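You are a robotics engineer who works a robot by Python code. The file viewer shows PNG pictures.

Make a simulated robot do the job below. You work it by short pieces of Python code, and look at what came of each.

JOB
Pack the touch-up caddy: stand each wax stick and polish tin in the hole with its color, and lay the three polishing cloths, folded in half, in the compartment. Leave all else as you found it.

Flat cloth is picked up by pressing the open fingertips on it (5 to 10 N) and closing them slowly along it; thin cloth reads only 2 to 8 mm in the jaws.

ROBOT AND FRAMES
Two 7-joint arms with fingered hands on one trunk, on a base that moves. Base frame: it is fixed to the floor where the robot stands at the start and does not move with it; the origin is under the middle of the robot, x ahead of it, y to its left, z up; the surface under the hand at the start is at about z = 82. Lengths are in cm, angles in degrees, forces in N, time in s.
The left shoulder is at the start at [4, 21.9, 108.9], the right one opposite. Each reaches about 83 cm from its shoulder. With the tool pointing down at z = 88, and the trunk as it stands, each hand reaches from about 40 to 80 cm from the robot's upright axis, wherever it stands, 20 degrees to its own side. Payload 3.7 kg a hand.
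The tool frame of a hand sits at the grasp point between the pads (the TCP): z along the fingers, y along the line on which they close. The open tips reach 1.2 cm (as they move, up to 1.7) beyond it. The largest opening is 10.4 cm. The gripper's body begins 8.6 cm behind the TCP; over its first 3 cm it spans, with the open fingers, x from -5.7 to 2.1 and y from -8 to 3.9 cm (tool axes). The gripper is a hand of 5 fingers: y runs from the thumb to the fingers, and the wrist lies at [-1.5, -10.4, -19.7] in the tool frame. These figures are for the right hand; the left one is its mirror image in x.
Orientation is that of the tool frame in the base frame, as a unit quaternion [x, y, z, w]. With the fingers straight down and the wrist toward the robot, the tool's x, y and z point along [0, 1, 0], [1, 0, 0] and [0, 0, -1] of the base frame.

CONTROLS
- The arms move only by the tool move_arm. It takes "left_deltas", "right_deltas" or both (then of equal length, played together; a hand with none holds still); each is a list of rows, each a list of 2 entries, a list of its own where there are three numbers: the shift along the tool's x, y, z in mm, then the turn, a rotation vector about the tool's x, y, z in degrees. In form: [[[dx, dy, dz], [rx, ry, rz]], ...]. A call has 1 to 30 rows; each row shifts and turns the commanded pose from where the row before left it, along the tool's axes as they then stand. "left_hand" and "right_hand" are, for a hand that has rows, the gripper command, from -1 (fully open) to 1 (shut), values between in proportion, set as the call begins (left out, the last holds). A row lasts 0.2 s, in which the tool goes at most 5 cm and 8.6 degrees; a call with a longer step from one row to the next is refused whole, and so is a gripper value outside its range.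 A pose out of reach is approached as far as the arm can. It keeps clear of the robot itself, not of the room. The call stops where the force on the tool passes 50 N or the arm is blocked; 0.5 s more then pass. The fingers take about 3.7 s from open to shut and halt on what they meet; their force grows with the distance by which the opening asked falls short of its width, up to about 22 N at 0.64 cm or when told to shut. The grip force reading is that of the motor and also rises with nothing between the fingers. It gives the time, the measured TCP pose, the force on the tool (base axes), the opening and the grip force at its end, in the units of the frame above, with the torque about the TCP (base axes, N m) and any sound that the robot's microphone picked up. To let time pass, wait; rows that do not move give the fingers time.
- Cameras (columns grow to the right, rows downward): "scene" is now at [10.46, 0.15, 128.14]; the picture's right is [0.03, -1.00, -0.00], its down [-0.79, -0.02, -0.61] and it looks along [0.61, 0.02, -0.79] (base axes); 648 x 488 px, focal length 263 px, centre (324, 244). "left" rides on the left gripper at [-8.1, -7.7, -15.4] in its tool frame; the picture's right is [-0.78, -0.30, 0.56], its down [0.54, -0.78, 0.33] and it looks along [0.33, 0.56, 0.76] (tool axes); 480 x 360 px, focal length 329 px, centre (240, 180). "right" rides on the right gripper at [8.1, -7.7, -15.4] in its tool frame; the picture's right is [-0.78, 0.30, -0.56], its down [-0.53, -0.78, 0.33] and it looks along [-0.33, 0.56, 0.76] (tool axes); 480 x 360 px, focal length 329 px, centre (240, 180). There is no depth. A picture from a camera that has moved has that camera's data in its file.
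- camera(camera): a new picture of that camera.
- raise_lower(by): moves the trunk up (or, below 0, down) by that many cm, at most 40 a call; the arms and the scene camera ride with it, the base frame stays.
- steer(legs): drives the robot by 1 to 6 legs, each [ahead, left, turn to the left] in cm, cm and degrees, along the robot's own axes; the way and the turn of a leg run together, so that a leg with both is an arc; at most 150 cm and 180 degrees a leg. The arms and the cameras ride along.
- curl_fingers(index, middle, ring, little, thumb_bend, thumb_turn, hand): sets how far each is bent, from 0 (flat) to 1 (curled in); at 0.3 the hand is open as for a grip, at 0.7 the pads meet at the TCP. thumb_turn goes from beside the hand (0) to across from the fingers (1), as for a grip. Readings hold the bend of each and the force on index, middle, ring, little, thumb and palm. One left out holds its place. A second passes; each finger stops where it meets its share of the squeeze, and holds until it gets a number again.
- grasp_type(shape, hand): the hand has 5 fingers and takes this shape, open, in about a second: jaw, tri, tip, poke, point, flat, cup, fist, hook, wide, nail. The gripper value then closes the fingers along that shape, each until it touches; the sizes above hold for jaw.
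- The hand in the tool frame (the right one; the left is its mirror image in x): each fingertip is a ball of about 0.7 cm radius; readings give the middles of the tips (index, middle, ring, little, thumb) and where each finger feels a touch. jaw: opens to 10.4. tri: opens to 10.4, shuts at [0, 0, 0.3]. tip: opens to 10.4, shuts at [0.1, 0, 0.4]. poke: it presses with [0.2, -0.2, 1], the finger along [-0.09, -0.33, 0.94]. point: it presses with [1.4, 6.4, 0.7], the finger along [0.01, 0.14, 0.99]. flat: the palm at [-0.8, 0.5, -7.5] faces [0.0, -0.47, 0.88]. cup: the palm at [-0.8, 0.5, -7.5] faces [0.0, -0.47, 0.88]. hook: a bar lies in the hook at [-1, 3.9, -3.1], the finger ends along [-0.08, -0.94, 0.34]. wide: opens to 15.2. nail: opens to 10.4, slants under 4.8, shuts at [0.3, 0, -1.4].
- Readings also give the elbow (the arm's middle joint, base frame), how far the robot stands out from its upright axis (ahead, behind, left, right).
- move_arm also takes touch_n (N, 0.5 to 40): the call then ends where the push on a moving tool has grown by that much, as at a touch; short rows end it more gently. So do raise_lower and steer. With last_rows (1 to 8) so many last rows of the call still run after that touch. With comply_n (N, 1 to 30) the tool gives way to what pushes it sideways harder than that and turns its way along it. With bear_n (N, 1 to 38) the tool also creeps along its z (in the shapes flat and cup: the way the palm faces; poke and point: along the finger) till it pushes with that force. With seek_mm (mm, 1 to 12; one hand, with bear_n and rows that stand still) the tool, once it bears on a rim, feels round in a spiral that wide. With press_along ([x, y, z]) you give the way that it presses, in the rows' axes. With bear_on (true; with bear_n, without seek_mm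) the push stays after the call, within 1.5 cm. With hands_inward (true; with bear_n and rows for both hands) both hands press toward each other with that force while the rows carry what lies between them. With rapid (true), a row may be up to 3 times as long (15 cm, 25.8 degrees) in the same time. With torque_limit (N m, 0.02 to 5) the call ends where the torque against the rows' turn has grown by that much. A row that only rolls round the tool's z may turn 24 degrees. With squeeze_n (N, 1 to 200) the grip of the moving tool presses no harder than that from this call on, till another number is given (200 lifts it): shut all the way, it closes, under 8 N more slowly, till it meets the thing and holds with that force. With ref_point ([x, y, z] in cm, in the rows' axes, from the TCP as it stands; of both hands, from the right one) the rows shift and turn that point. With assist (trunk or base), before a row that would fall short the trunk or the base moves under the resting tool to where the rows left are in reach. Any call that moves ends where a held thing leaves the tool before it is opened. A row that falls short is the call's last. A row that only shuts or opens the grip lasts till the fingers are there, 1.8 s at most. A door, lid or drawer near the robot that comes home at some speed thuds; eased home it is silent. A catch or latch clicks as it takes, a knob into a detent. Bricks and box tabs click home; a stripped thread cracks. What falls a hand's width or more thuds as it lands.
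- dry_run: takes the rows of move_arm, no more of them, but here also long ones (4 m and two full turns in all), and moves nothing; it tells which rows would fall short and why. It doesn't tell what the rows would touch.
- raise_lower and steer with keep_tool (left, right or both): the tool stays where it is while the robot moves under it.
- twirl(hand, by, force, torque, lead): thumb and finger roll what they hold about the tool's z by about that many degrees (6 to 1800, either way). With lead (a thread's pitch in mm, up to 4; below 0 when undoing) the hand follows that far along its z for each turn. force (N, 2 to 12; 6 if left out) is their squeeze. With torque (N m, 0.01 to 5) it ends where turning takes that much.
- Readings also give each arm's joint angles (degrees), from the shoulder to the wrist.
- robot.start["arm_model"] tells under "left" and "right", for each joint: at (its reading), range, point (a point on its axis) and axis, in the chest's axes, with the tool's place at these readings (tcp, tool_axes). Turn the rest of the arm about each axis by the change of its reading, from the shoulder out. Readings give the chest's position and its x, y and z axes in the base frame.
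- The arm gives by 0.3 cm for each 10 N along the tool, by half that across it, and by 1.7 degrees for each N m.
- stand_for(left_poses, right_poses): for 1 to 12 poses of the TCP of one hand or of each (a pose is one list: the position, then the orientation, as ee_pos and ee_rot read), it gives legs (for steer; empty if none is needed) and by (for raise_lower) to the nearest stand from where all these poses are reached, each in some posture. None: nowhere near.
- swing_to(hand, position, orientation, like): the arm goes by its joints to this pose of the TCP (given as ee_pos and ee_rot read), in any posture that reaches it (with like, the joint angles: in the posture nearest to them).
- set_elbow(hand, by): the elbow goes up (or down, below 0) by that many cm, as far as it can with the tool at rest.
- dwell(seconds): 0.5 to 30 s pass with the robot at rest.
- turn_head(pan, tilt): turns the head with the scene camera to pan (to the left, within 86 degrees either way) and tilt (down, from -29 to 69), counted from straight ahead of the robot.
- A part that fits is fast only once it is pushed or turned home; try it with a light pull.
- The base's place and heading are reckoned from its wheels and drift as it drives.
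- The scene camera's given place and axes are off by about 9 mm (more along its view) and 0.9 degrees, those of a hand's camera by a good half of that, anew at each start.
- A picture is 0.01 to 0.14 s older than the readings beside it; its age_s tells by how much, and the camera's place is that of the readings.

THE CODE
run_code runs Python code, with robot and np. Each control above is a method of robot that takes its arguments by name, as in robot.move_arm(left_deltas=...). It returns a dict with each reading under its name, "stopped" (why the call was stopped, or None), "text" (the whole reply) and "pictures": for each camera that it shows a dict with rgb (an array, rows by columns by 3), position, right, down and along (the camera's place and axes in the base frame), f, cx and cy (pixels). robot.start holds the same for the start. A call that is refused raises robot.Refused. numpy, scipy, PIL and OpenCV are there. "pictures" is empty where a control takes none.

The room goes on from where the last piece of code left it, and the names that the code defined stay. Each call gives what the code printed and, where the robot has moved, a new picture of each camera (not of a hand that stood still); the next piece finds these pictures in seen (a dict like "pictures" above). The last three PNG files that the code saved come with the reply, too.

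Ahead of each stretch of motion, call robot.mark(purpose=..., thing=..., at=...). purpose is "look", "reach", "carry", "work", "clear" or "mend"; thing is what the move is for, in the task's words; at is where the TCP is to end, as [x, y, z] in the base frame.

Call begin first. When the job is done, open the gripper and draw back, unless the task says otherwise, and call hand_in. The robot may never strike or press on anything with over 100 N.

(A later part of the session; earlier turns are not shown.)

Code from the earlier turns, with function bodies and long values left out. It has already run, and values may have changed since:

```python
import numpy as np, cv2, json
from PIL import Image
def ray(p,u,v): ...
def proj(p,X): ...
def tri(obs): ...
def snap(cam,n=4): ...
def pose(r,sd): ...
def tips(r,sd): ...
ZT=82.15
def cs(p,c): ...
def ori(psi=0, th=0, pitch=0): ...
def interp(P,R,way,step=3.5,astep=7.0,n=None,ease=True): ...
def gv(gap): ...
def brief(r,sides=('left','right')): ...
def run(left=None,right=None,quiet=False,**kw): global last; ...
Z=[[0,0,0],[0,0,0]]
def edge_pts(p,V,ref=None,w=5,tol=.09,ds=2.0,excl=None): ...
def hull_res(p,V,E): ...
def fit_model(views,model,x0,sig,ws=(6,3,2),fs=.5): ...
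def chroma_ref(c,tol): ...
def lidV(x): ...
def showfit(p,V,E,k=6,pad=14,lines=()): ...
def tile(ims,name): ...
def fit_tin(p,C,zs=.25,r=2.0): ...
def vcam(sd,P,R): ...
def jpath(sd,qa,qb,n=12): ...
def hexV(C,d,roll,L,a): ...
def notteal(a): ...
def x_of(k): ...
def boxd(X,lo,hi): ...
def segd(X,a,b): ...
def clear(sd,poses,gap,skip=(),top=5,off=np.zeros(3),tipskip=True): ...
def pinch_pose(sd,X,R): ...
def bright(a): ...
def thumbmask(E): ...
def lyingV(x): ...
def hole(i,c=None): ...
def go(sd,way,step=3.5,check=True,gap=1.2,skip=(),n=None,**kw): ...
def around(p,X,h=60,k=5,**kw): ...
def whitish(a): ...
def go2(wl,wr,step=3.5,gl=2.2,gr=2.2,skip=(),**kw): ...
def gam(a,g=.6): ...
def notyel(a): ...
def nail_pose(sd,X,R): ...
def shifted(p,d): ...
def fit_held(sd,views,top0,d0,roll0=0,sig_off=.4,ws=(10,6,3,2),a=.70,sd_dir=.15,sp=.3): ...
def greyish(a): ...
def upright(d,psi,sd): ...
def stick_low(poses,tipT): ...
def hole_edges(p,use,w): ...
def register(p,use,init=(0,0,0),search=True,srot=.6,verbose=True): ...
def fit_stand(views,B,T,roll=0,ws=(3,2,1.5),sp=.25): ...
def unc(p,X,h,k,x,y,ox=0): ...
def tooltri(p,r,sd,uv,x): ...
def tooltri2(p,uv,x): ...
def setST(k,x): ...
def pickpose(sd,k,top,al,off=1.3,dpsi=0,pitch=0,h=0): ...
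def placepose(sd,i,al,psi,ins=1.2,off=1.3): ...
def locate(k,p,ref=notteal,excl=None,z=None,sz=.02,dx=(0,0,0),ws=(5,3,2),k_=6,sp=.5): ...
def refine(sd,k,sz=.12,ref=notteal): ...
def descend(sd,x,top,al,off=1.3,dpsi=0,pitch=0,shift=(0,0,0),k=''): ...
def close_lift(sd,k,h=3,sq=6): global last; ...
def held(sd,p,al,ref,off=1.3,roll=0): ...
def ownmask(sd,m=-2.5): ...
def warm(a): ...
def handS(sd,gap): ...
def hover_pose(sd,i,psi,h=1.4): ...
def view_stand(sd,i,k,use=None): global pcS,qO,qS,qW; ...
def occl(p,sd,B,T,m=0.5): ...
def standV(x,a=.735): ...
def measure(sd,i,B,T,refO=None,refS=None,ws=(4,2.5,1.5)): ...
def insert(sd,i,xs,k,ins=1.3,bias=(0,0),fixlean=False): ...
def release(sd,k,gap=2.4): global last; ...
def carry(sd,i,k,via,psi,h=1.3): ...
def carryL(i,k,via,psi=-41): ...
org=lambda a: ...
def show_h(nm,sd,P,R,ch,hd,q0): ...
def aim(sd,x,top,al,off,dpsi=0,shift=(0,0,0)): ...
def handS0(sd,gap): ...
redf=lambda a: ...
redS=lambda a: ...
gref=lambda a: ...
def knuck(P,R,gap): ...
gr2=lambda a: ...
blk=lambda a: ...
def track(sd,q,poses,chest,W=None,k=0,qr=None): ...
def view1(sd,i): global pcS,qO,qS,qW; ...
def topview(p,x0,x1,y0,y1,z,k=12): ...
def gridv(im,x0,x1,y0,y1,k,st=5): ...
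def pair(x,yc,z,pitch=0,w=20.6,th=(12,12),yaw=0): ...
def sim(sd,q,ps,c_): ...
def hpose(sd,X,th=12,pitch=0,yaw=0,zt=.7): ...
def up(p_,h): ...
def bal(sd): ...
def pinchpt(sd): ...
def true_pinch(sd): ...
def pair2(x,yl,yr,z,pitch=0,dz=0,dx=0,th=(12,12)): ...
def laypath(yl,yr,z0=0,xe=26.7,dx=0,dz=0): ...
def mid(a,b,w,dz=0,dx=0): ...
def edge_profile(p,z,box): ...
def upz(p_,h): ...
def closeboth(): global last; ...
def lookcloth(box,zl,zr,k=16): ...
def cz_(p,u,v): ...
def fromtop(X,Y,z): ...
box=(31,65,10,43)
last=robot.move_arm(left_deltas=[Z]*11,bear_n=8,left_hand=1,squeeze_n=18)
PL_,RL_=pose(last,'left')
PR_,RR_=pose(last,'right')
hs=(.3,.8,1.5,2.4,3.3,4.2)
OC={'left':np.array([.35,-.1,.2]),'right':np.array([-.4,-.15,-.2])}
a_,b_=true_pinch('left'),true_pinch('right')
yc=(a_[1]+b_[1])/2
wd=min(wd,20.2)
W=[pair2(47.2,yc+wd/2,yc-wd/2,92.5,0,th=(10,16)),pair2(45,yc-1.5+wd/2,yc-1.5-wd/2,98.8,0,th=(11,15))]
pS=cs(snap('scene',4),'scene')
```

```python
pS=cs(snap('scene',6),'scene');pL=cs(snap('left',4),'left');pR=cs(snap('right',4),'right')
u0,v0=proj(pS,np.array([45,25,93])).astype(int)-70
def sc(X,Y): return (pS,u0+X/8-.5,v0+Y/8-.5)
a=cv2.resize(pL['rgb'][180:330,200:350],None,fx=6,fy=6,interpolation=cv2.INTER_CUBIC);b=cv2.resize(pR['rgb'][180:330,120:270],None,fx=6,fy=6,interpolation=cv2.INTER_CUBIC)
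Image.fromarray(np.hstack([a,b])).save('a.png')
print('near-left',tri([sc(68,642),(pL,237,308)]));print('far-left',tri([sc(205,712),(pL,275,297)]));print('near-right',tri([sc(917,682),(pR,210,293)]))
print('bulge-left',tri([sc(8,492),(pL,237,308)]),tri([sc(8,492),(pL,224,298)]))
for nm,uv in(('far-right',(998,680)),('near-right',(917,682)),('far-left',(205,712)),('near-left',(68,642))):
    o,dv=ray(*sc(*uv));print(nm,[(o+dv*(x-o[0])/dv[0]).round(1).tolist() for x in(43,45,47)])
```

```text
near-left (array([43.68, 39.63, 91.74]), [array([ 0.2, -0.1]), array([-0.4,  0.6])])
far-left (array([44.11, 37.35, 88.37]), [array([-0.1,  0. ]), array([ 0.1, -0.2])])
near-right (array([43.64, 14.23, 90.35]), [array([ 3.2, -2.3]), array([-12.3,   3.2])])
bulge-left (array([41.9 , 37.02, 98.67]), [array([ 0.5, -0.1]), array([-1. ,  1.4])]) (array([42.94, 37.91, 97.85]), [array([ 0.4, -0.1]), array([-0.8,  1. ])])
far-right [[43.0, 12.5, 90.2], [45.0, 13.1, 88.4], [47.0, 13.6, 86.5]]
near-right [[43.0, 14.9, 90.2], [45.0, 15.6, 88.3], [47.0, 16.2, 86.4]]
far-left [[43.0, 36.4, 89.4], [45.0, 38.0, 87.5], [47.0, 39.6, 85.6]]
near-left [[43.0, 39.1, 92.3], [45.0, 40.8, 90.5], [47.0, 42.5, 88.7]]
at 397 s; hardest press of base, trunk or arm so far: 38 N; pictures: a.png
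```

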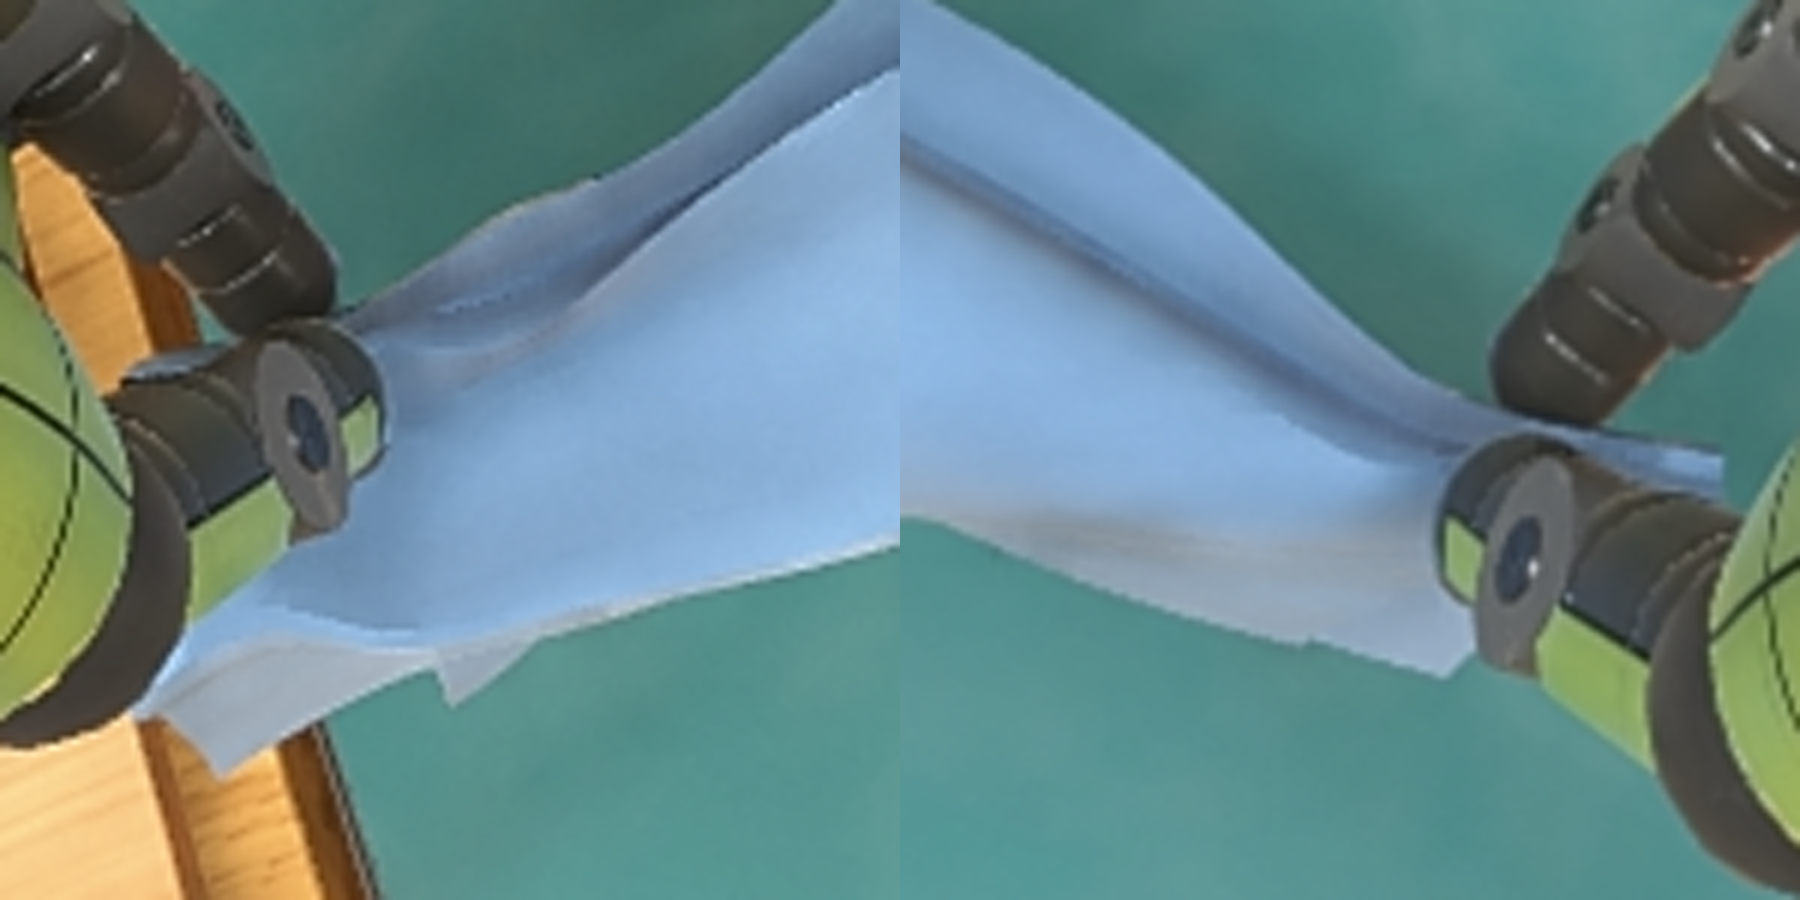

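```python
OC={'left':np.array([.45,-.05,.2]),'right':np.array([-.45,-.3,-.2])}
yl,yr=-3.5+wd/2,-3.5-wd/2
W=[pair2(50,yl+10,yr+10,97,0),pair2(53,yl+.5,yr+.5,93.5,0),pair2(51.5,yl,yr,90.3,3),pair2(47.5,yl,yr,87,7),pair2(42,yl,yr,84.6,12)]
c_=np.array(last['chest position'])
for i,sd in enumerate(('left','right')): sim(sd,last[sd+'_joint angles'],interp(*pose(last,sd),[w[i] for w in W],n=40),c_)
robot.mark(purpose="mend",thing="blue polishing cloth",at=list(W[-1][1][0]))
go2([w[0] for w in W],[w[1] for w in W],step=2.3,gl=.3,gr=.3)
box=(34,62,-21,14);lookcloth(box,82.35,82.0)
```

```text
left margin [90 41 69 45 88 48 93] elbow z 102.0 112.0 end q [ 62  33 -78  99  23 -61  79] el [ 14.  38. 102.]
   right margin [79 21 59 40 96 47 90] elbow z 106.0 116.0 end q [ 68  46 -88 104  27 -51  82] el [ 11. -43. 106.]
22 rows; every row is in reach hands 6.4 [('table', (2.37, 21, 13)), ('wallF', (3.34, 21, 19)), ('wallL', (4.09, 21, 19))] [('table', (2.1, 21, 13)), ('wallF', (2.58, 21, 19)), ('wallR', (3.56, 21, 19))]
t 402.8 stopped None
left [42.5, 6.7, 84.81] F [0.4, 0.5, 0.3] gap 0.62 grip 17.5 ff [0.1, 0.1, 0.1, 0.0, 0.1, 0.0] q [60.9, 33.7, -77.1, 100.0, 21.8, -61.9, 78.3] el [13.51, 37.59, 102.01]
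   tips [[-0.11, 0.76, 0.32], [0.77, -0.3, -5.8], [2.56, -0.44, -6.55], [3.69, -0.53, -7.09], [-0.06, -0.6, 0.09]] bend [0.7, 1.0, 1.0, 1.0, 0.68, 1.0]
right [41.57, -14.13, 84.82] F [0.3, 0.1, -0.5] gap 0.45 grip 7.5 ff [0.0, 0.0, 0.0, 0.1, 0.0, 0.1] q [68.7, 45.5, -87.5, 103.8, 27.3, -51.7, 81.1] el [10.7, -43.38, 106.51]
   tips [[0.2, 0.64, 0.25], [-0.92, -0.32, -5.92], [-2.54, -0.42, -6.61], [-3.69, -0.48, -7.14], [0.13, -0.88, 0.28]] bend [0.7, 1.0, 1.0, 1.0, 0.68, 1.0]
[[43.31  6.53 84.69]
 [41.93  6.62 84.61]] [[ 42.24 -13.88  84.75]
 [ 40.76 -13.94  84.4 ]]
at 403 s; hardest press of base, trunk or arm so far: 38 N; pictures: scene, right, left, a.png, b.png
```

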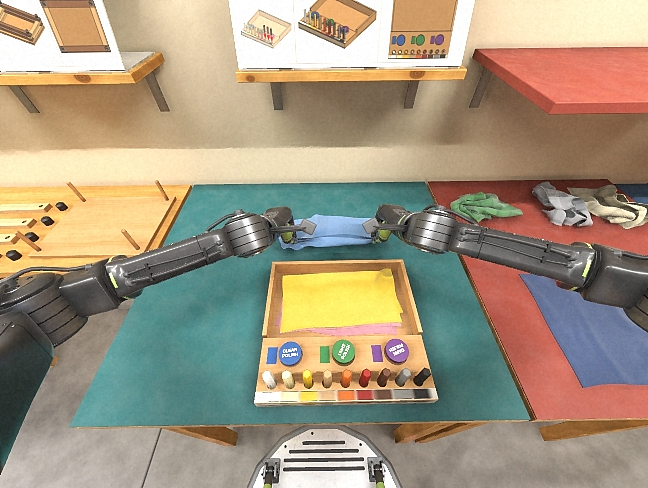

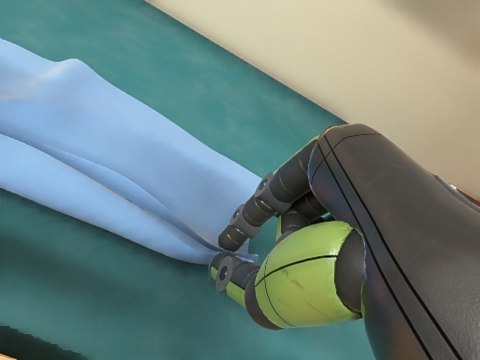

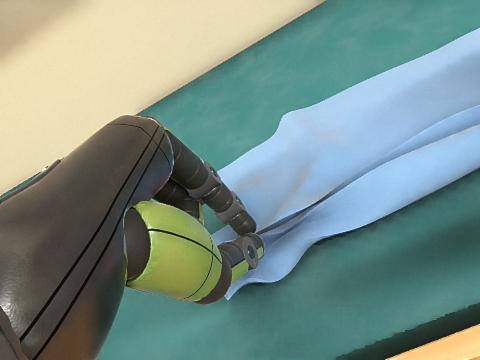

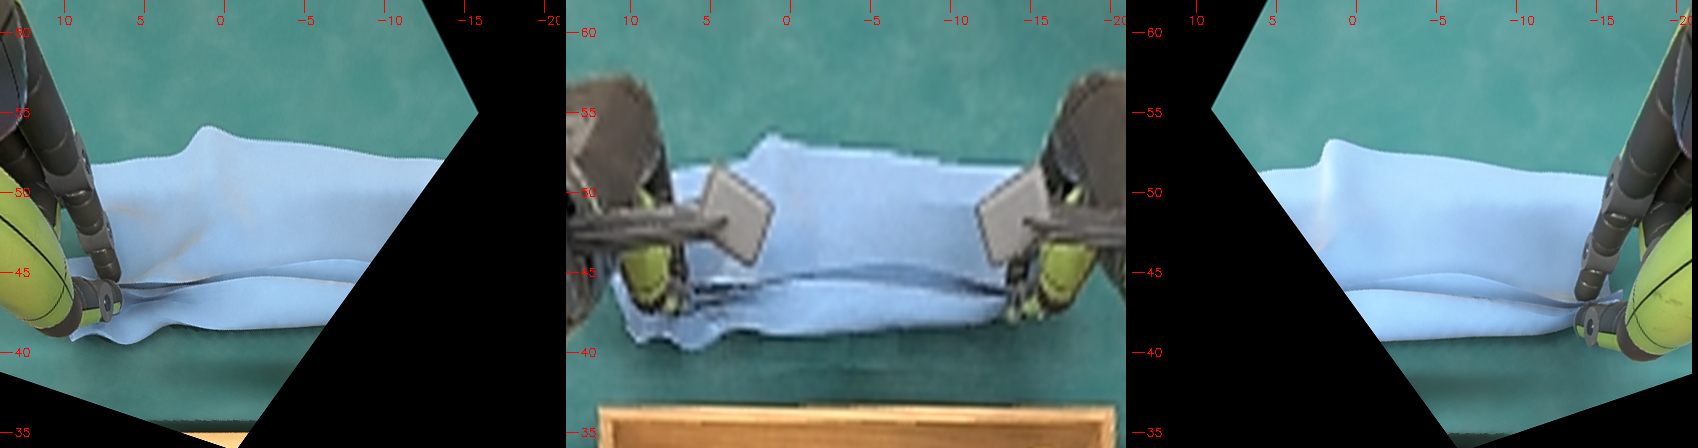

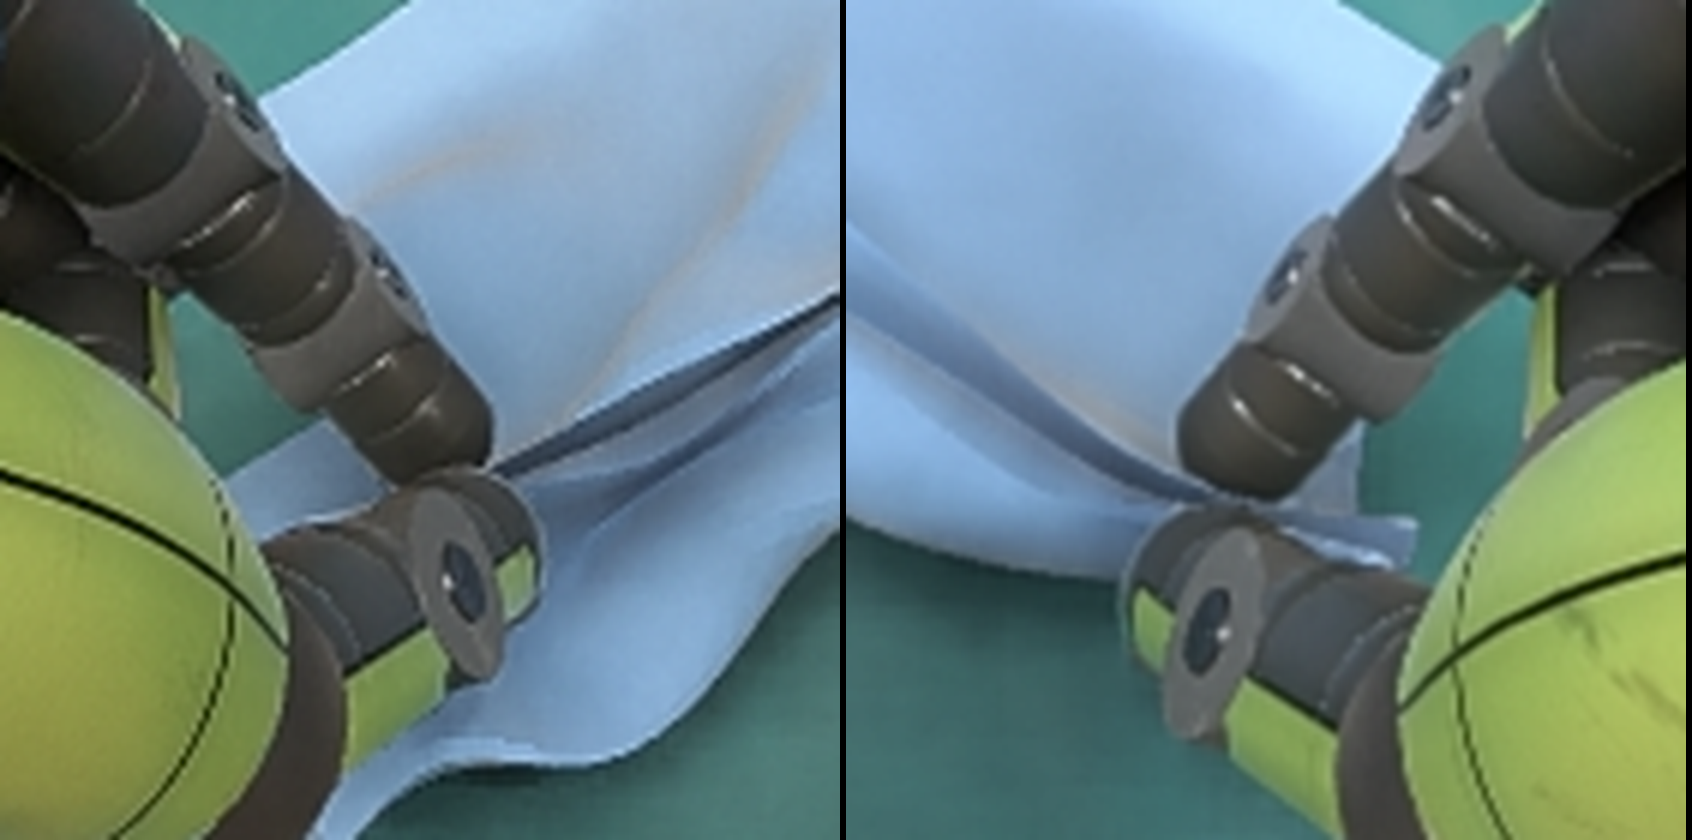

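```python
Ws=[pair2(x,yl,yr,z,pt) for x,z,pt in((42,84.6,12),(42,84.7,12),(41.9,84.9,12),(41.7,85.4,12),(41.5,86.4,11),(41.7,87.8,9),(43,89.2,7),(45,90,4),(47.3,90.3,1.5),(49,90.3,0),(49.6,90.3,-.5))]
robot.mark(purpose="mend",thing="blue polishing cloth",at=list(Ws[-1][1][0]))
run([w[0] for w in Ws],[w[1] for w in Ws],left_hand=gv(4.2),right_hand=gv(4.2))
pS=cs(snap('scene',5),'scene');pL=cs(snap('left',3),'left');pR=cs(snap('right',3),'right');box=(36,58,-21,14);k=24
ims=[gridv(topview(p,*box,z,k),*box,k) for p,z in((pL,82.5),(pR,82.15))];tile(ims,'a.png');Image.fromarray(gridv(topview(pS,*box,ZT+.2,k),*box,k)).save('b.png')
```

```text
t 405.7 stopped None
left [49.94, 6.68, 90.66] F [0.3, 0.6, 0.3] gap 4.12 grip 0.1 ff [0.1, 0.0, 0.1, 0.0, 0.0, 0.0] q [74.2, 23.3, -72.5, 73.1, 51.9, -63.8, 55.1] el [18.09, 32.4, 107.5]
   tips [[-0.02, 2.77, 0.46], [0.95, -0.35, -4.73], [2.47, -0.76, -5.47], [3.68, -0.75, -6.3], [-0.03, -2.96, 0.29]] bend [0.53, 0.93, 0.95, 0.96, 0.56, 1.0]
right [49.24, -14.03, 90.44] F [0.3, 0.1, -0.6] gap 4.17 grip 0.1 ff [0.0, 0.1, 0.0, 0.1, 0.0, 0.1] q [80.5, 33.5, -84.3, 77.4, 61.5, -55.5, 54.0] el [15.88, -38.02, 110.69]
   tips [[0.12, 2.79, 0.38], [-0.9, -0.26, -4.72], [-2.56, -0.7, -5.49], [-3.62, -0.79, -6.17], [-0.02, -2.97, 0.25]] bend [0.53, 0.93, 0.95, 0.96, 0.54, 1.0]
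at 406 s; hardest press of base, trunk or arm so far: 38 N; pictures: scene, right, left, a.png, b.png
```

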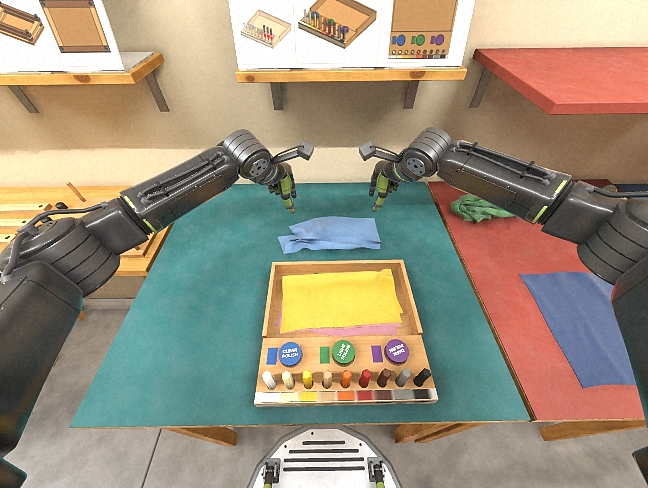

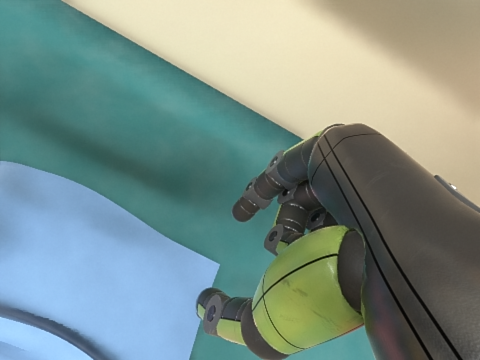

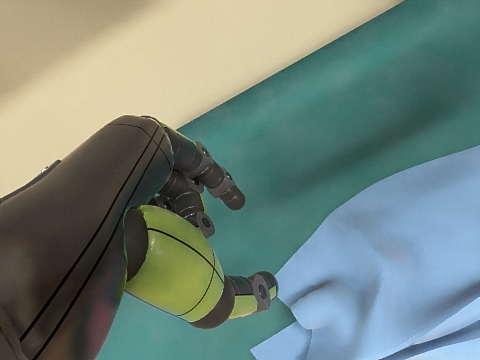

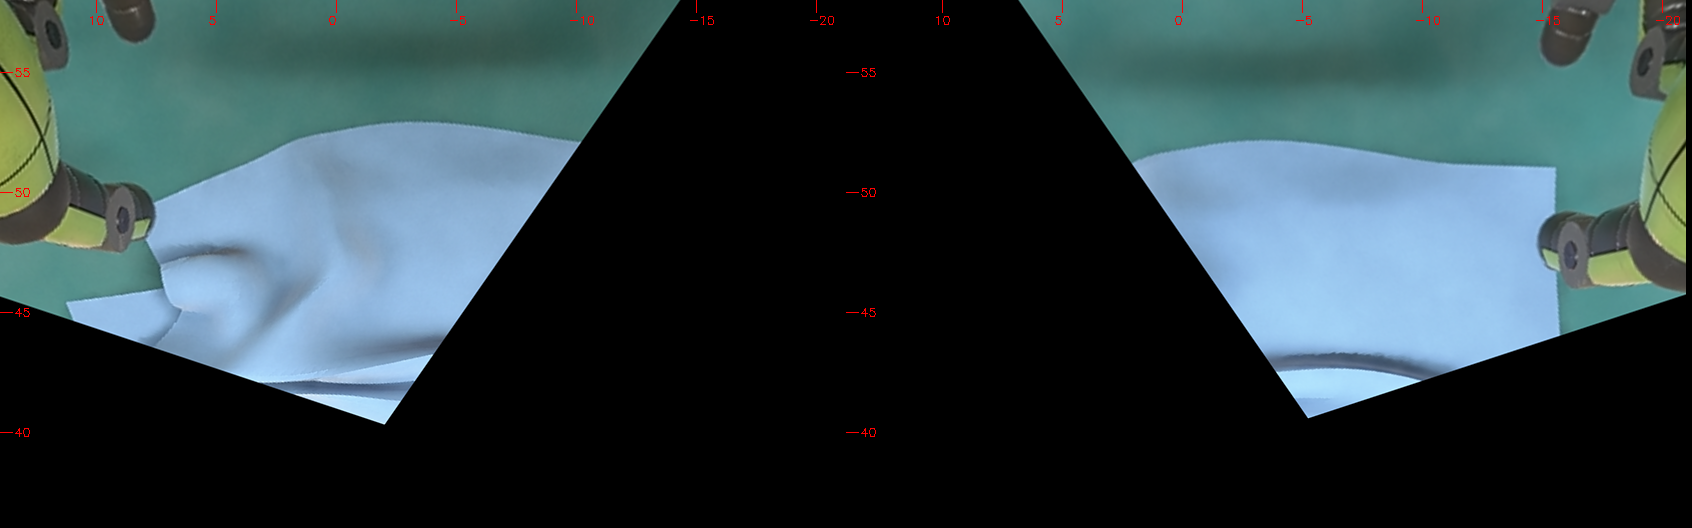

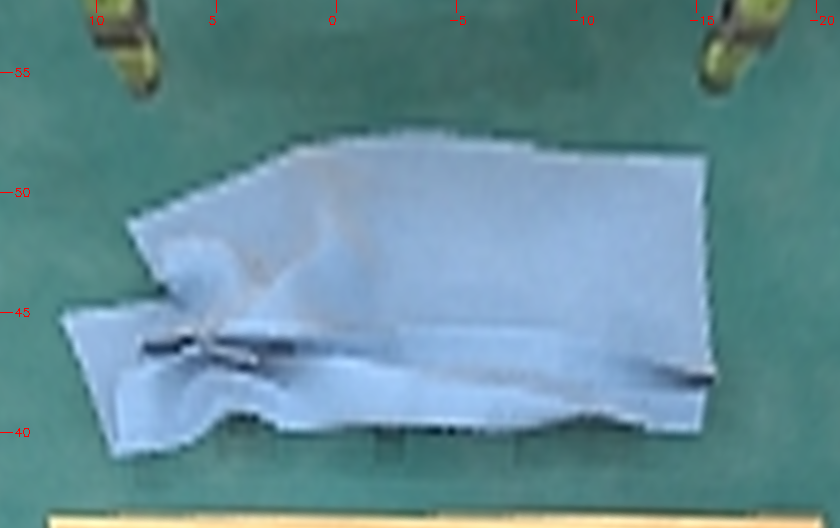

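```python
def tpose(sd,X,pitch,th=12,which=4):
    R=ori(0,-th if sd=='left' else th,pitch);return (np.array(X,float)-R@np.array(last[sd+'_fingertips'][which]),R)
GLp=tpose('left',[48.7,6.8,83.3],6);GRp=tpose('right',[49.75,-14.2,82.8],6)
robot.mark(purpose="mend",thing="blue polishing cloth",at=list(GRp[0]))
go2([upz(GLp,2.5),upz(GLp,.7)],[upz(GRp,2.5),upz(GRp,.7)],step=1.8,gl=4.2,gr=4.2)
r1=[[0,0,4],[0,0,0]]
last=robot.move_arm(left_deltas=[r1]+[Z]*3,right_deltas=[r1]+[Z]*3,bear_n=5);bal('left');bal('right')
def slide(sd,d,fr):
    R=pose(last,sd)[1];return [[list(R.T@np.array(d)*10*f),[0,0,0]] for f in fr]
fr=np.array([1,2,3,3,3,3,3,2,1.]);fr/=fr.sum()
robot.mark(purpose="mend",thing="blue polishing cloth",at=list(GRp[0]+[5,0,0]))
last=robot.move_arm(left_deltas=slide('left',[7.2,0,0],fr),right_deltas=slide('right',[5.0,0,0],fr),bear_n=5);brief(last)
box=(36,62,-21,14);k=22
def look3():
    global pS,pL,pR
    pS=cs(snap('scene',5),'scene');pL=cs(snap('left',3),'left');pR=cs(snap('right',3),'right')
    tile([gridv(topview(p,*box,z,k),*box,k) for p,z in((pL,82.45),(pR,82.05))],'a.png');Image.fromarray(gridv(topview(pS,*box,ZT+.15,k),*box,k)).save('b.png');print(tips(last,'left')[[0,4]],tips(last,'right')[[0,4]])
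look3()
```

```text
5 rows; every row is in reach hands 6.6 [('table', (1.93, 4, 13)), ('shelf', (10.99, 0, 74)), ('wallF', (11.93, 4, 74))] [('table', (1.4, 4, 13)), ('rshelf', (11.04, 0, 74)), ('shelf', (11.28, 0, 74))]
t 407.1 stopped None
left [51.58, 7.0, 84.54] F [0.3, 0.3, 0.3] gap 4.12 grip 0.1 ff [0.0, 0.1, 0.1, 0.0, 0.0, 0.1] q [68.2, 23.2, -76.1, 70.8, 41.1, -51.6, 59.8] el [17.2, 32.3, 104.28]
   tips [[-0.02, 2.77, 0.46], [0.95, -0.35, -4.73], [2.47, -0.76, -5.47], [3.68, -0.75, -6.3], [-0.03, -2.96, 0.29]] bend [0.53, 0.93, 0.95, 0.96, 0.56, 1.0]
right [52.68, -14.42, 84.03] F [0.3, 0.1, -0.4] gap 4.17 grip 0.0 ff [0.0, 0.0, 0.0, 0.0, 0.0, 0.0] q [74.2, 29.8, -86.8, 67.8, 53.5, -41.5, 54.5] el [16.1, -36.19, 107.31]
   tips [[0.12, 2.79, 0.38], [-0.9, -0.26, -4.72], [-2.56, -0.7, -5.49], [-3.62, -0.79, -6.17], [-0.02, -2.97, 0.25]] bend [0.53, 0.93, 0.95, 0.96, 0.54, 1.0]
left tau [-0.04, 0.18, -0.09] F [-0.4, 1.5, 3.9] [0.0, 0.0, 0.0, 0.0, 0.0, 0.0] [51.57  6.87 83.87] [83.72 83.32] pitch 6.05
right tau [0.01, 0.2, 0.06] F [-0.4, -1.4, 4.9] [0.1, 0.0, 0.1, 0.0, 0.4, 0.1] [ 52.7  -14.29  83.4 ] [83.33 82.86] pitch 5.74
t 410.7 stopped None
left [58.77, 6.89, 83.94] F [-2.8, 1.2, 5.2] gap 4.28 grip 0.1 ff [0.0, 0.1, 0.0, 0.0, 0.0, 0.1] q [72.1, 7.4, -72.4, 34.9, 54.4, -40.9, 36.3] el [19.5, 23.79, 105.81]
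   tips [[-0.02, 2.77, 0.46], [0.95, -0.35, -4.73], [2.47, -0.76, -5.47], [3.68, -0.75, -6.3], [0.06, -3.04, 0.27]] bend [0.53, 0.93, 0.95, 0.96, 0.53, 1.0]
right [57.65, -14.22, 83.42] F [-2.5, 0.1, 3.3] gap 4.14 grip 0.0 ff [0.1, 0.0, 0.0, 0.1, 0.9, 0.0] q [74.3, 18.4, -83.8, 43.7, 66.3, -37.1, 35.3] el [18.39, -30.31, 106.91]
   tips [[0.12, 2.79, 0.38], [-0.9, -0.26, -4.72], [-2.56, -0.7, -5.49], [-3.62, -0.79, -6.17], [-0.02, -2.97, 0.25]] bend [0.53, 0.93, 0.95, 0.96, 0.55, 1.0]
[[61.57  6.76 83.78]
 [55.77  6.9  83.35]] [[ 60.46 -14.    83.35]
 [ 54.72 -14.21  82.88]]
at 411 s; hardest press of base, trunk or arm so far: 38 N; pictures: scene, right, left, a.png, b.png
```

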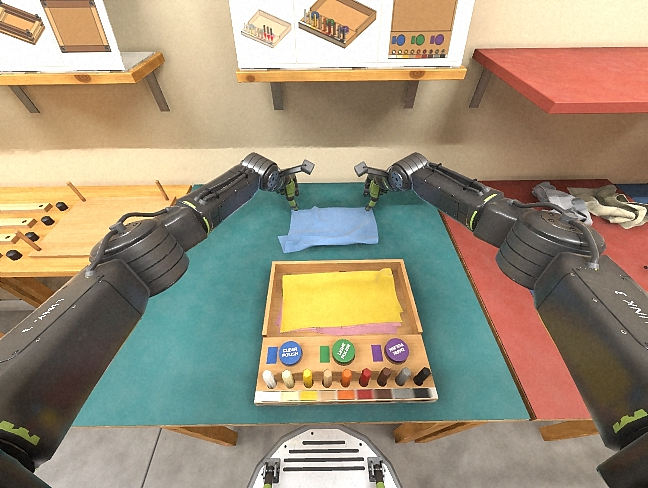

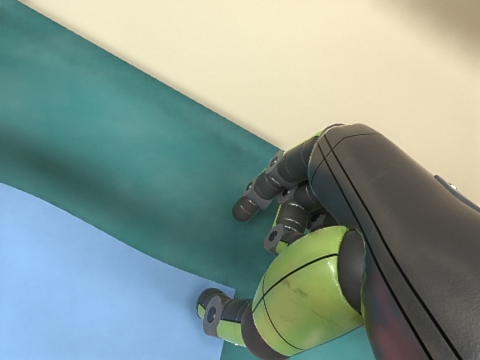

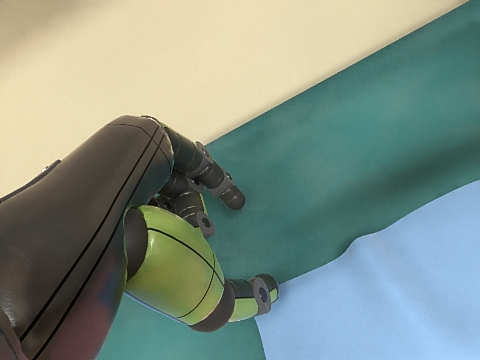

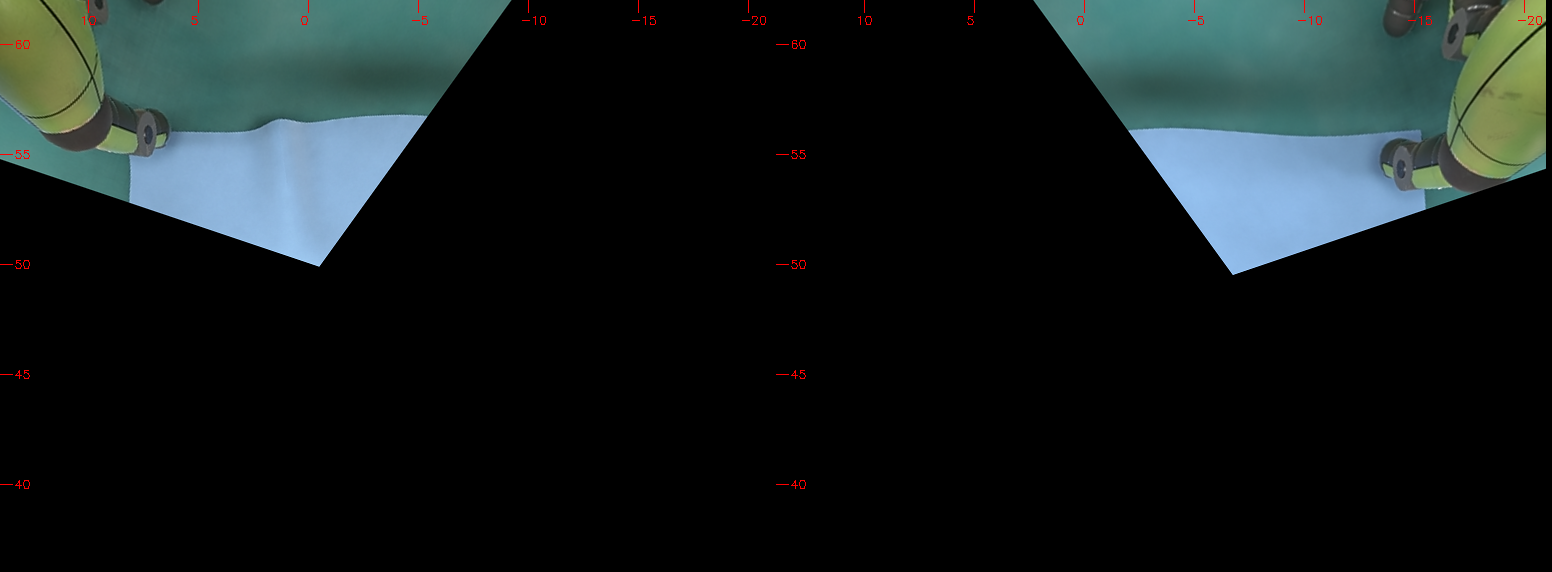

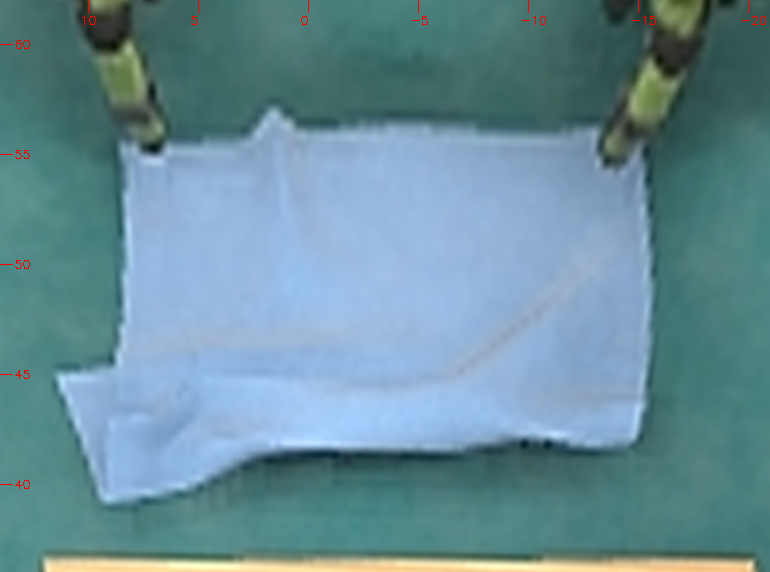

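```python
box=(36,64,-22,16);k=16
look3()
Image.fromarray(pS['rgb']).resize((1296,976),Image.LANCZOS).save('c.png')
brief(last);bal('left');bal('right')
print(last['text'])
```

```text
[[61.57  6.76 83.78]
 [55.77  6.9  83.35]] [[ 60.46 -14.    83.35]
 [ 54.72 -14.21  82.88]]
t 410.7 stopped None
left [58.77, 6.89, 83.94] F [-2.8, 1.2, 5.2] gap 4.28 grip 0.1 ff [0.0, 0.1, 0.0, 0.0, 0.0, 0.1] q [72.1, 7.4, -72.4, 34.9, 54.4, -40.9, 36.3] el [19.5, 23.79, 105.81]
   tips [[-0.02, 2.77, 0.46], [0.95, -0.35, -4.73], [2.47, -0.76, -5.47], [3.68, -0.75, -6.3], [0.06, -3.04, 0.27]] bend [0.53, 0.93, 0.95, 0.96, 0.53, 1.0]
right [57.65, -14.22, 83.42] F [-2.5, 0.1, 3.3] gap 4.14 grip 0.0 ff [0.1, 0.0, 0.0, 0.1, 0.9, 0.0] q [74.3, 18.4, -83.8, 43.7, 66.3, -37.1, 35.3] el [18.39, -30.31, 106.91]
   tips [[0.12, 2.79, 0.38], [-0.9, -0.26, -4.72], [-2.56, -0.7, -5.49], [-3.62, -0.79, -6.17], [-0.02, -2.97, 0.25]] bend [0.53, 0.93, 0.95, 0.96, 0.55, 1.0]
left tau [-0.08, 0.28, -0.09] F [-2.8, 1.2, 5.2] [0.0, 0.1, 0.0, 0.0, 0.0, 0.1] [58.77  6.89 83.94] [83.78 83.35] pitch 5.89
right tau [0.05, 0.14, 0.02] F [-2.5, 0.1, 3.3] [0.1, 0.0, 0.0, 0.1, 0.9, 0.0] [ 57.65 -14.22  83.42] [83.35 82.88] pitch 5.67
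clock: 410.7
left_ee_pos: [58.77, 6.89, 83.94]
left_ee_rot: [0.707, 0.697, -0.039, 0.111]
left_contact_force: [-2.8, 1.2, 5.2]
left_ft_torque: [-0.08, 0.28, -0.09]
left_finger_gap: 4.28
left_finger_force: 0.1
left_shape: tip
left_bend: [0.53, 0.93, 0.95, 0.96, 0.53, 1.0]
left_finger forces: [0.0, 0.1, 0.0, 0.0, 0.0, 0.1]
left_fingertips: [[-0.02, 2.77, 0.46], [0.95, -0.35, -4.73], [2.47, -0.76, -5.47], [3.68, -0.75, -6.3], [0.06, -3.04, 0.27]]
left_joint angles: [72.1, 7.4, -72.4, 34.9, 54.4, -40.9, 36.3]
left_elbow: [19.5, 23.79, 105.81]
right_ee_pos: [57.65, -14.22, 83.42]
right_ee_rot: [0.696, 0.708, 0.109, -0.04]
right_contact_force: [-2.5, 0.1, 3.3]
right_ft_torque: [0.05, 0.14, 0.02]
right_finger_gap: 4.14
right_finger_force: 0.0
right_shape: tip
right_bend: [0.53, 0.93, 0.95, 0.96, 0.55, 1.0]
right_finger forces: [0.1, 0.0, 0.0, 0.1, 0.9, 0.0]
right_fingertips: [[0.12, 2.79, 0.38], [-0.9, -0.26, -4.72], [-2.56, -0.7, -5.49], [-3.62, -0.79, -6.17], [-0.02, -2.97, 0.25]]
right_touch: [-, -, -, -, [-0.52, -3.13, 1.18]]
right_joint angles: [74.3, 18.4, -83.8, 43.7, 66.3, -37.1, 35.3]
right_elbow: [18.39, -30.31, 106.91]
left joints allow a turn about the tool's z of: [10.0, -30.0]
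right joints allow a turn about the tool's z of: [50.0, -10.0]
trunk travel left (down, up): [-38.7, 8.5]
robot x, y, heading: [-15.01, -0.25, -0.4]
stands out: [78.0, 35.0, 31.0, 37.0]
chest position: [-14.87, -0.07, 114.89]
chest axes: [[1.0, -0.0078, -0.0016], [0.0078, 1.0, 0.0001], [0.0016, -0.0001, 1.0]]
head pan, tilt: [0.1, 50.0]
hardest press of base, trunk or arm so far: 38 N
stops so far: 1
at 411 s; hardest press of base, trunk or arm so far: 38 N; pictures: a.png, b.png, c.png
```

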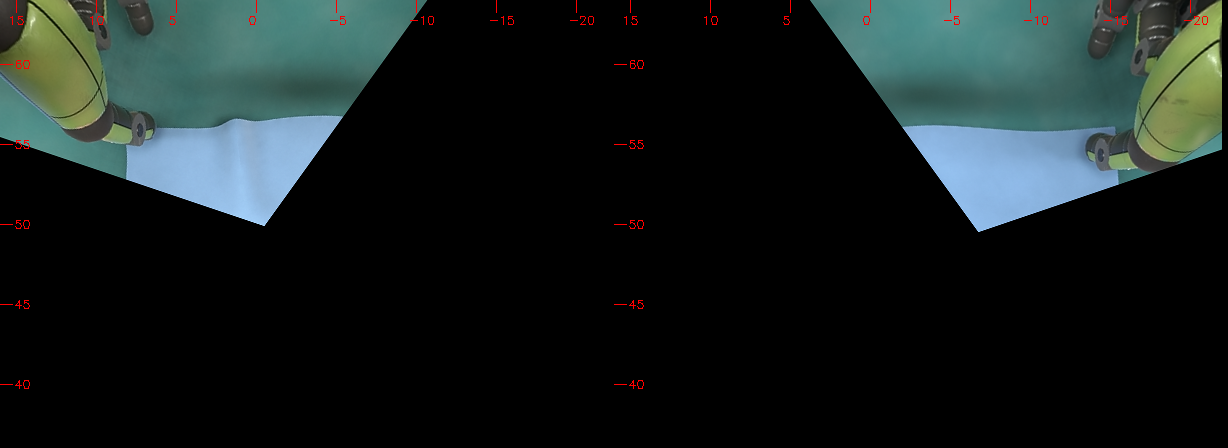

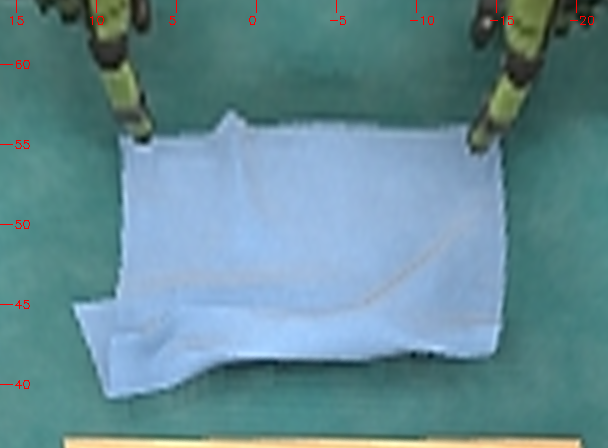

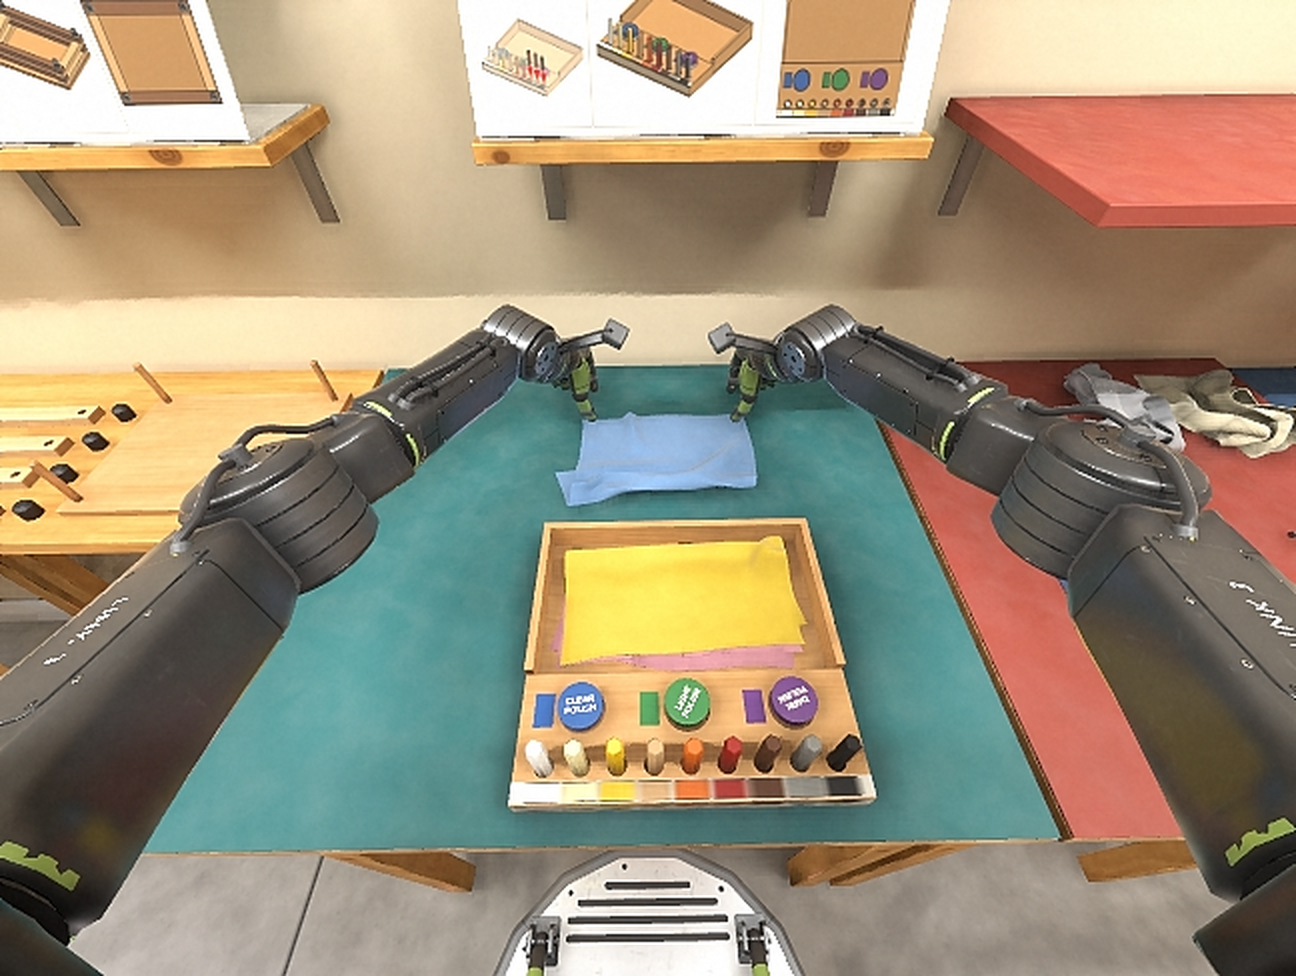

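```python
robot.mark(purpose='mend',thing='blue polishing cloth',at=[54.3,6.1,83.5])
gl=hpose('left',[54.25,6.2,83.2+.35],12,-1.5,0,.35);gr=hpose('right',[54.25,-13.3,82.7+.35],12,-1.5,0,.32)
a=pose(last,'left');b=pose(last,'right')
wl=[(a[0]+[0,0,1.0],a[1]),mid(a,gl,.8,1.2),gl];wr=[(b[0]+[0,0,1.0],b[1]),mid(b,gr,.8,1.2),gr]
go2(wl,wr,step=1.2,gl=4.2,gr=4.2)
box=(46,62,-20,14);k=18
look3()
```

```text
6 rows; every row is in reach hands 5.3 [('table', (1.27, 5, 1)), ('wall', (5.6, 0, 6)), ('shelf', (9.68, 1, 74))] [('table', (0.74, 5, 1)), ('wall', (6.7, 0, 6)), ('shelf', (10.47, 3, 74))]
t 412.6 stopped None
left [54.36, 6.3, 83.62] F [-0.2, 0.4, 0.4] gap 4.26 grip 0.1 ff [0.0, 0.0, 0.0, 0.1, 0.0, 0.1] q [70.7, 13.3, -72.7, 50.2, 52.7, -52.3, 44.4] el [18.89, 27.11, 105.2]
   tips [[-0.02, 2.77, 0.46], [0.95, -0.35, -4.73], [2.47, -0.76, -5.47], [3.68, -0.75, -6.3], [-0.01, -2.89, 0.28]] bend [0.53, 0.93, 0.95, 0.96, 0.54, 1.0]
right [54.38, -13.38, 83.09] F [0.4, 0.0, -0.3] gap 4.12 grip 0.1 ff [0.1, 0.0, 0.0, 0.0, 0.0, 0.0] q [74.9, 21.1, -84.0, 51.8, 65.8, -45.8, 40.5] el [18.0, -31.69, 107.2]
   tips [[0.12, 2.79, 0.38], [-0.9, -0.26, -4.72], [-2.56, -0.7, -5.49], [-3.62, -0.79, -6.17], [-0.01, -2.9, 0.3]] bend [0.53, 0.93, 0.95, 0.96, 0.54, 1.0]
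[[57.12  6.19 83.12]
 [51.47  6.23 83.4 ]] [[ 57.16 -13.19  82.68]
 [ 51.47 -13.32  82.86]]
at 413 s; hardest press of base, trunk or arm so far: 38 N; pictures: scene, right, left, a.png, b.png
```

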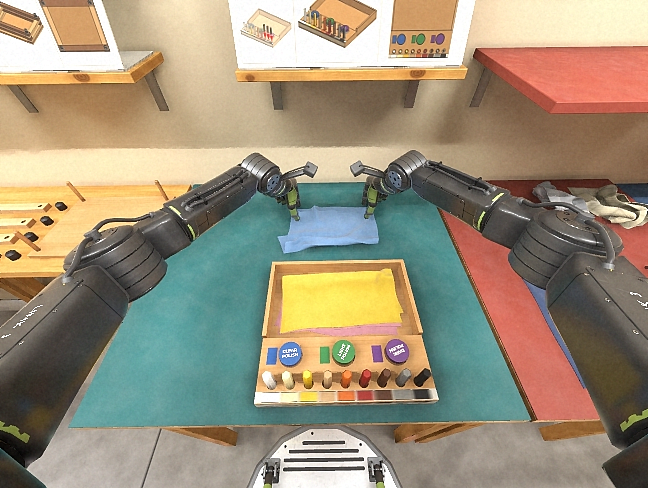

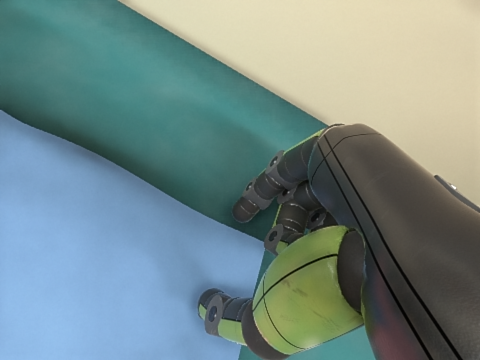

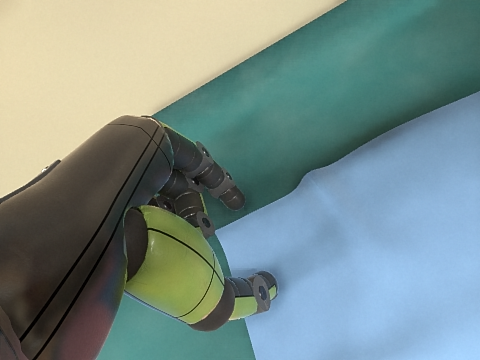

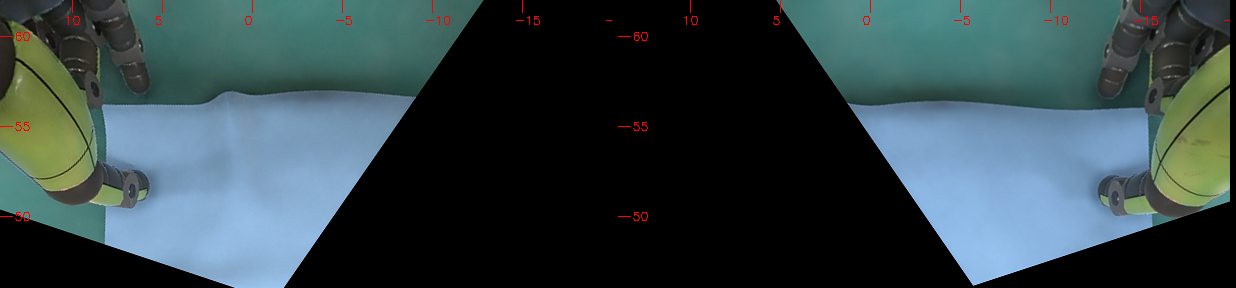

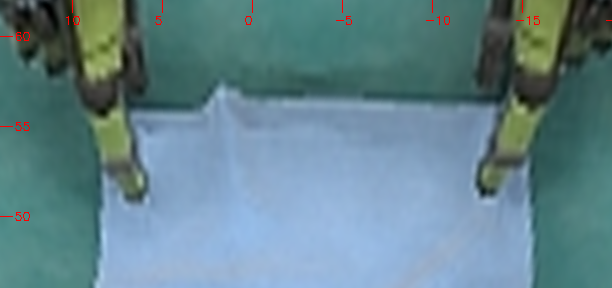

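```python
robot.mark(purpose='reach',thing='blue polishing cloth',at=[54.3,6.2,83.2])
rows=[[[0,0,2],[0,0,0]]]+[Z]*4
last=robot.move_arm(left_deltas=rows,right_deltas=rows,bear_n=8);brief(last);bal('left');bal('right')
```

```text
t 413.9 stopped None
left [54.43, 6.25, 83.56] F [-0.3, 3.1, 8.1] gap 4.34 grip 0.1 ff [4.8, 0.0, 0.1, 0.0, 0.0, 0.1] q [70.6, 12.6, -72.5, 48.7, 52.7, -51.6, 43.8] el [19.01, 26.7, 105.11]
   tips [[-0.02, 2.77, 0.46], [0.95, -0.35, -4.73], [2.47, -0.76, -5.47], [3.68, -0.75, -6.3], [0.17, -2.98, 0.3]] bend [0.54, 0.93, 0.95, 0.96, 0.53, 1.0]
right [54.39, -13.28, 83.06] F [0.1, -2.0, 7.9] gap 4.28 grip 0.1 ff [4.0, 0.1, 0.0, 0.0, 1.0, 0.0] q [74.6, 20.5, -83.7, 50.7, 65.9, -45.3, 39.8] el [18.09, -31.48, 107.1]
   tips [[0.02, 2.83, 0.43], [-0.9, -0.26, -4.72], [-2.56, -0.7, -5.49], [-3.62, -0.79, -6.17], [-0.01, -2.9, 0.3]] bend [0.54, 0.93, 0.95, 0.96, 0.53, 1.0]
left tau [-0.01, 0.0, -0.07] F [-0.3, 3.1, 8.1] [4.8, 0.0, 0.1, 0.0, 0.0, 0.1] [54.43  6.25 83.56] [83.07 83.28] pitch -0.9
right tau [-0.02, 0.04, 0.08] F [0.1, -2.0, 7.9] [4.0, 0.1, 0.0, 0.0, 1.0, 0.0] [ 54.39 -13.28  83.06] [82.6  82.81] pitch -0.89
at 414 s; hardest press of base, trunk or arm so far: 38 N; pictures: scene
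```

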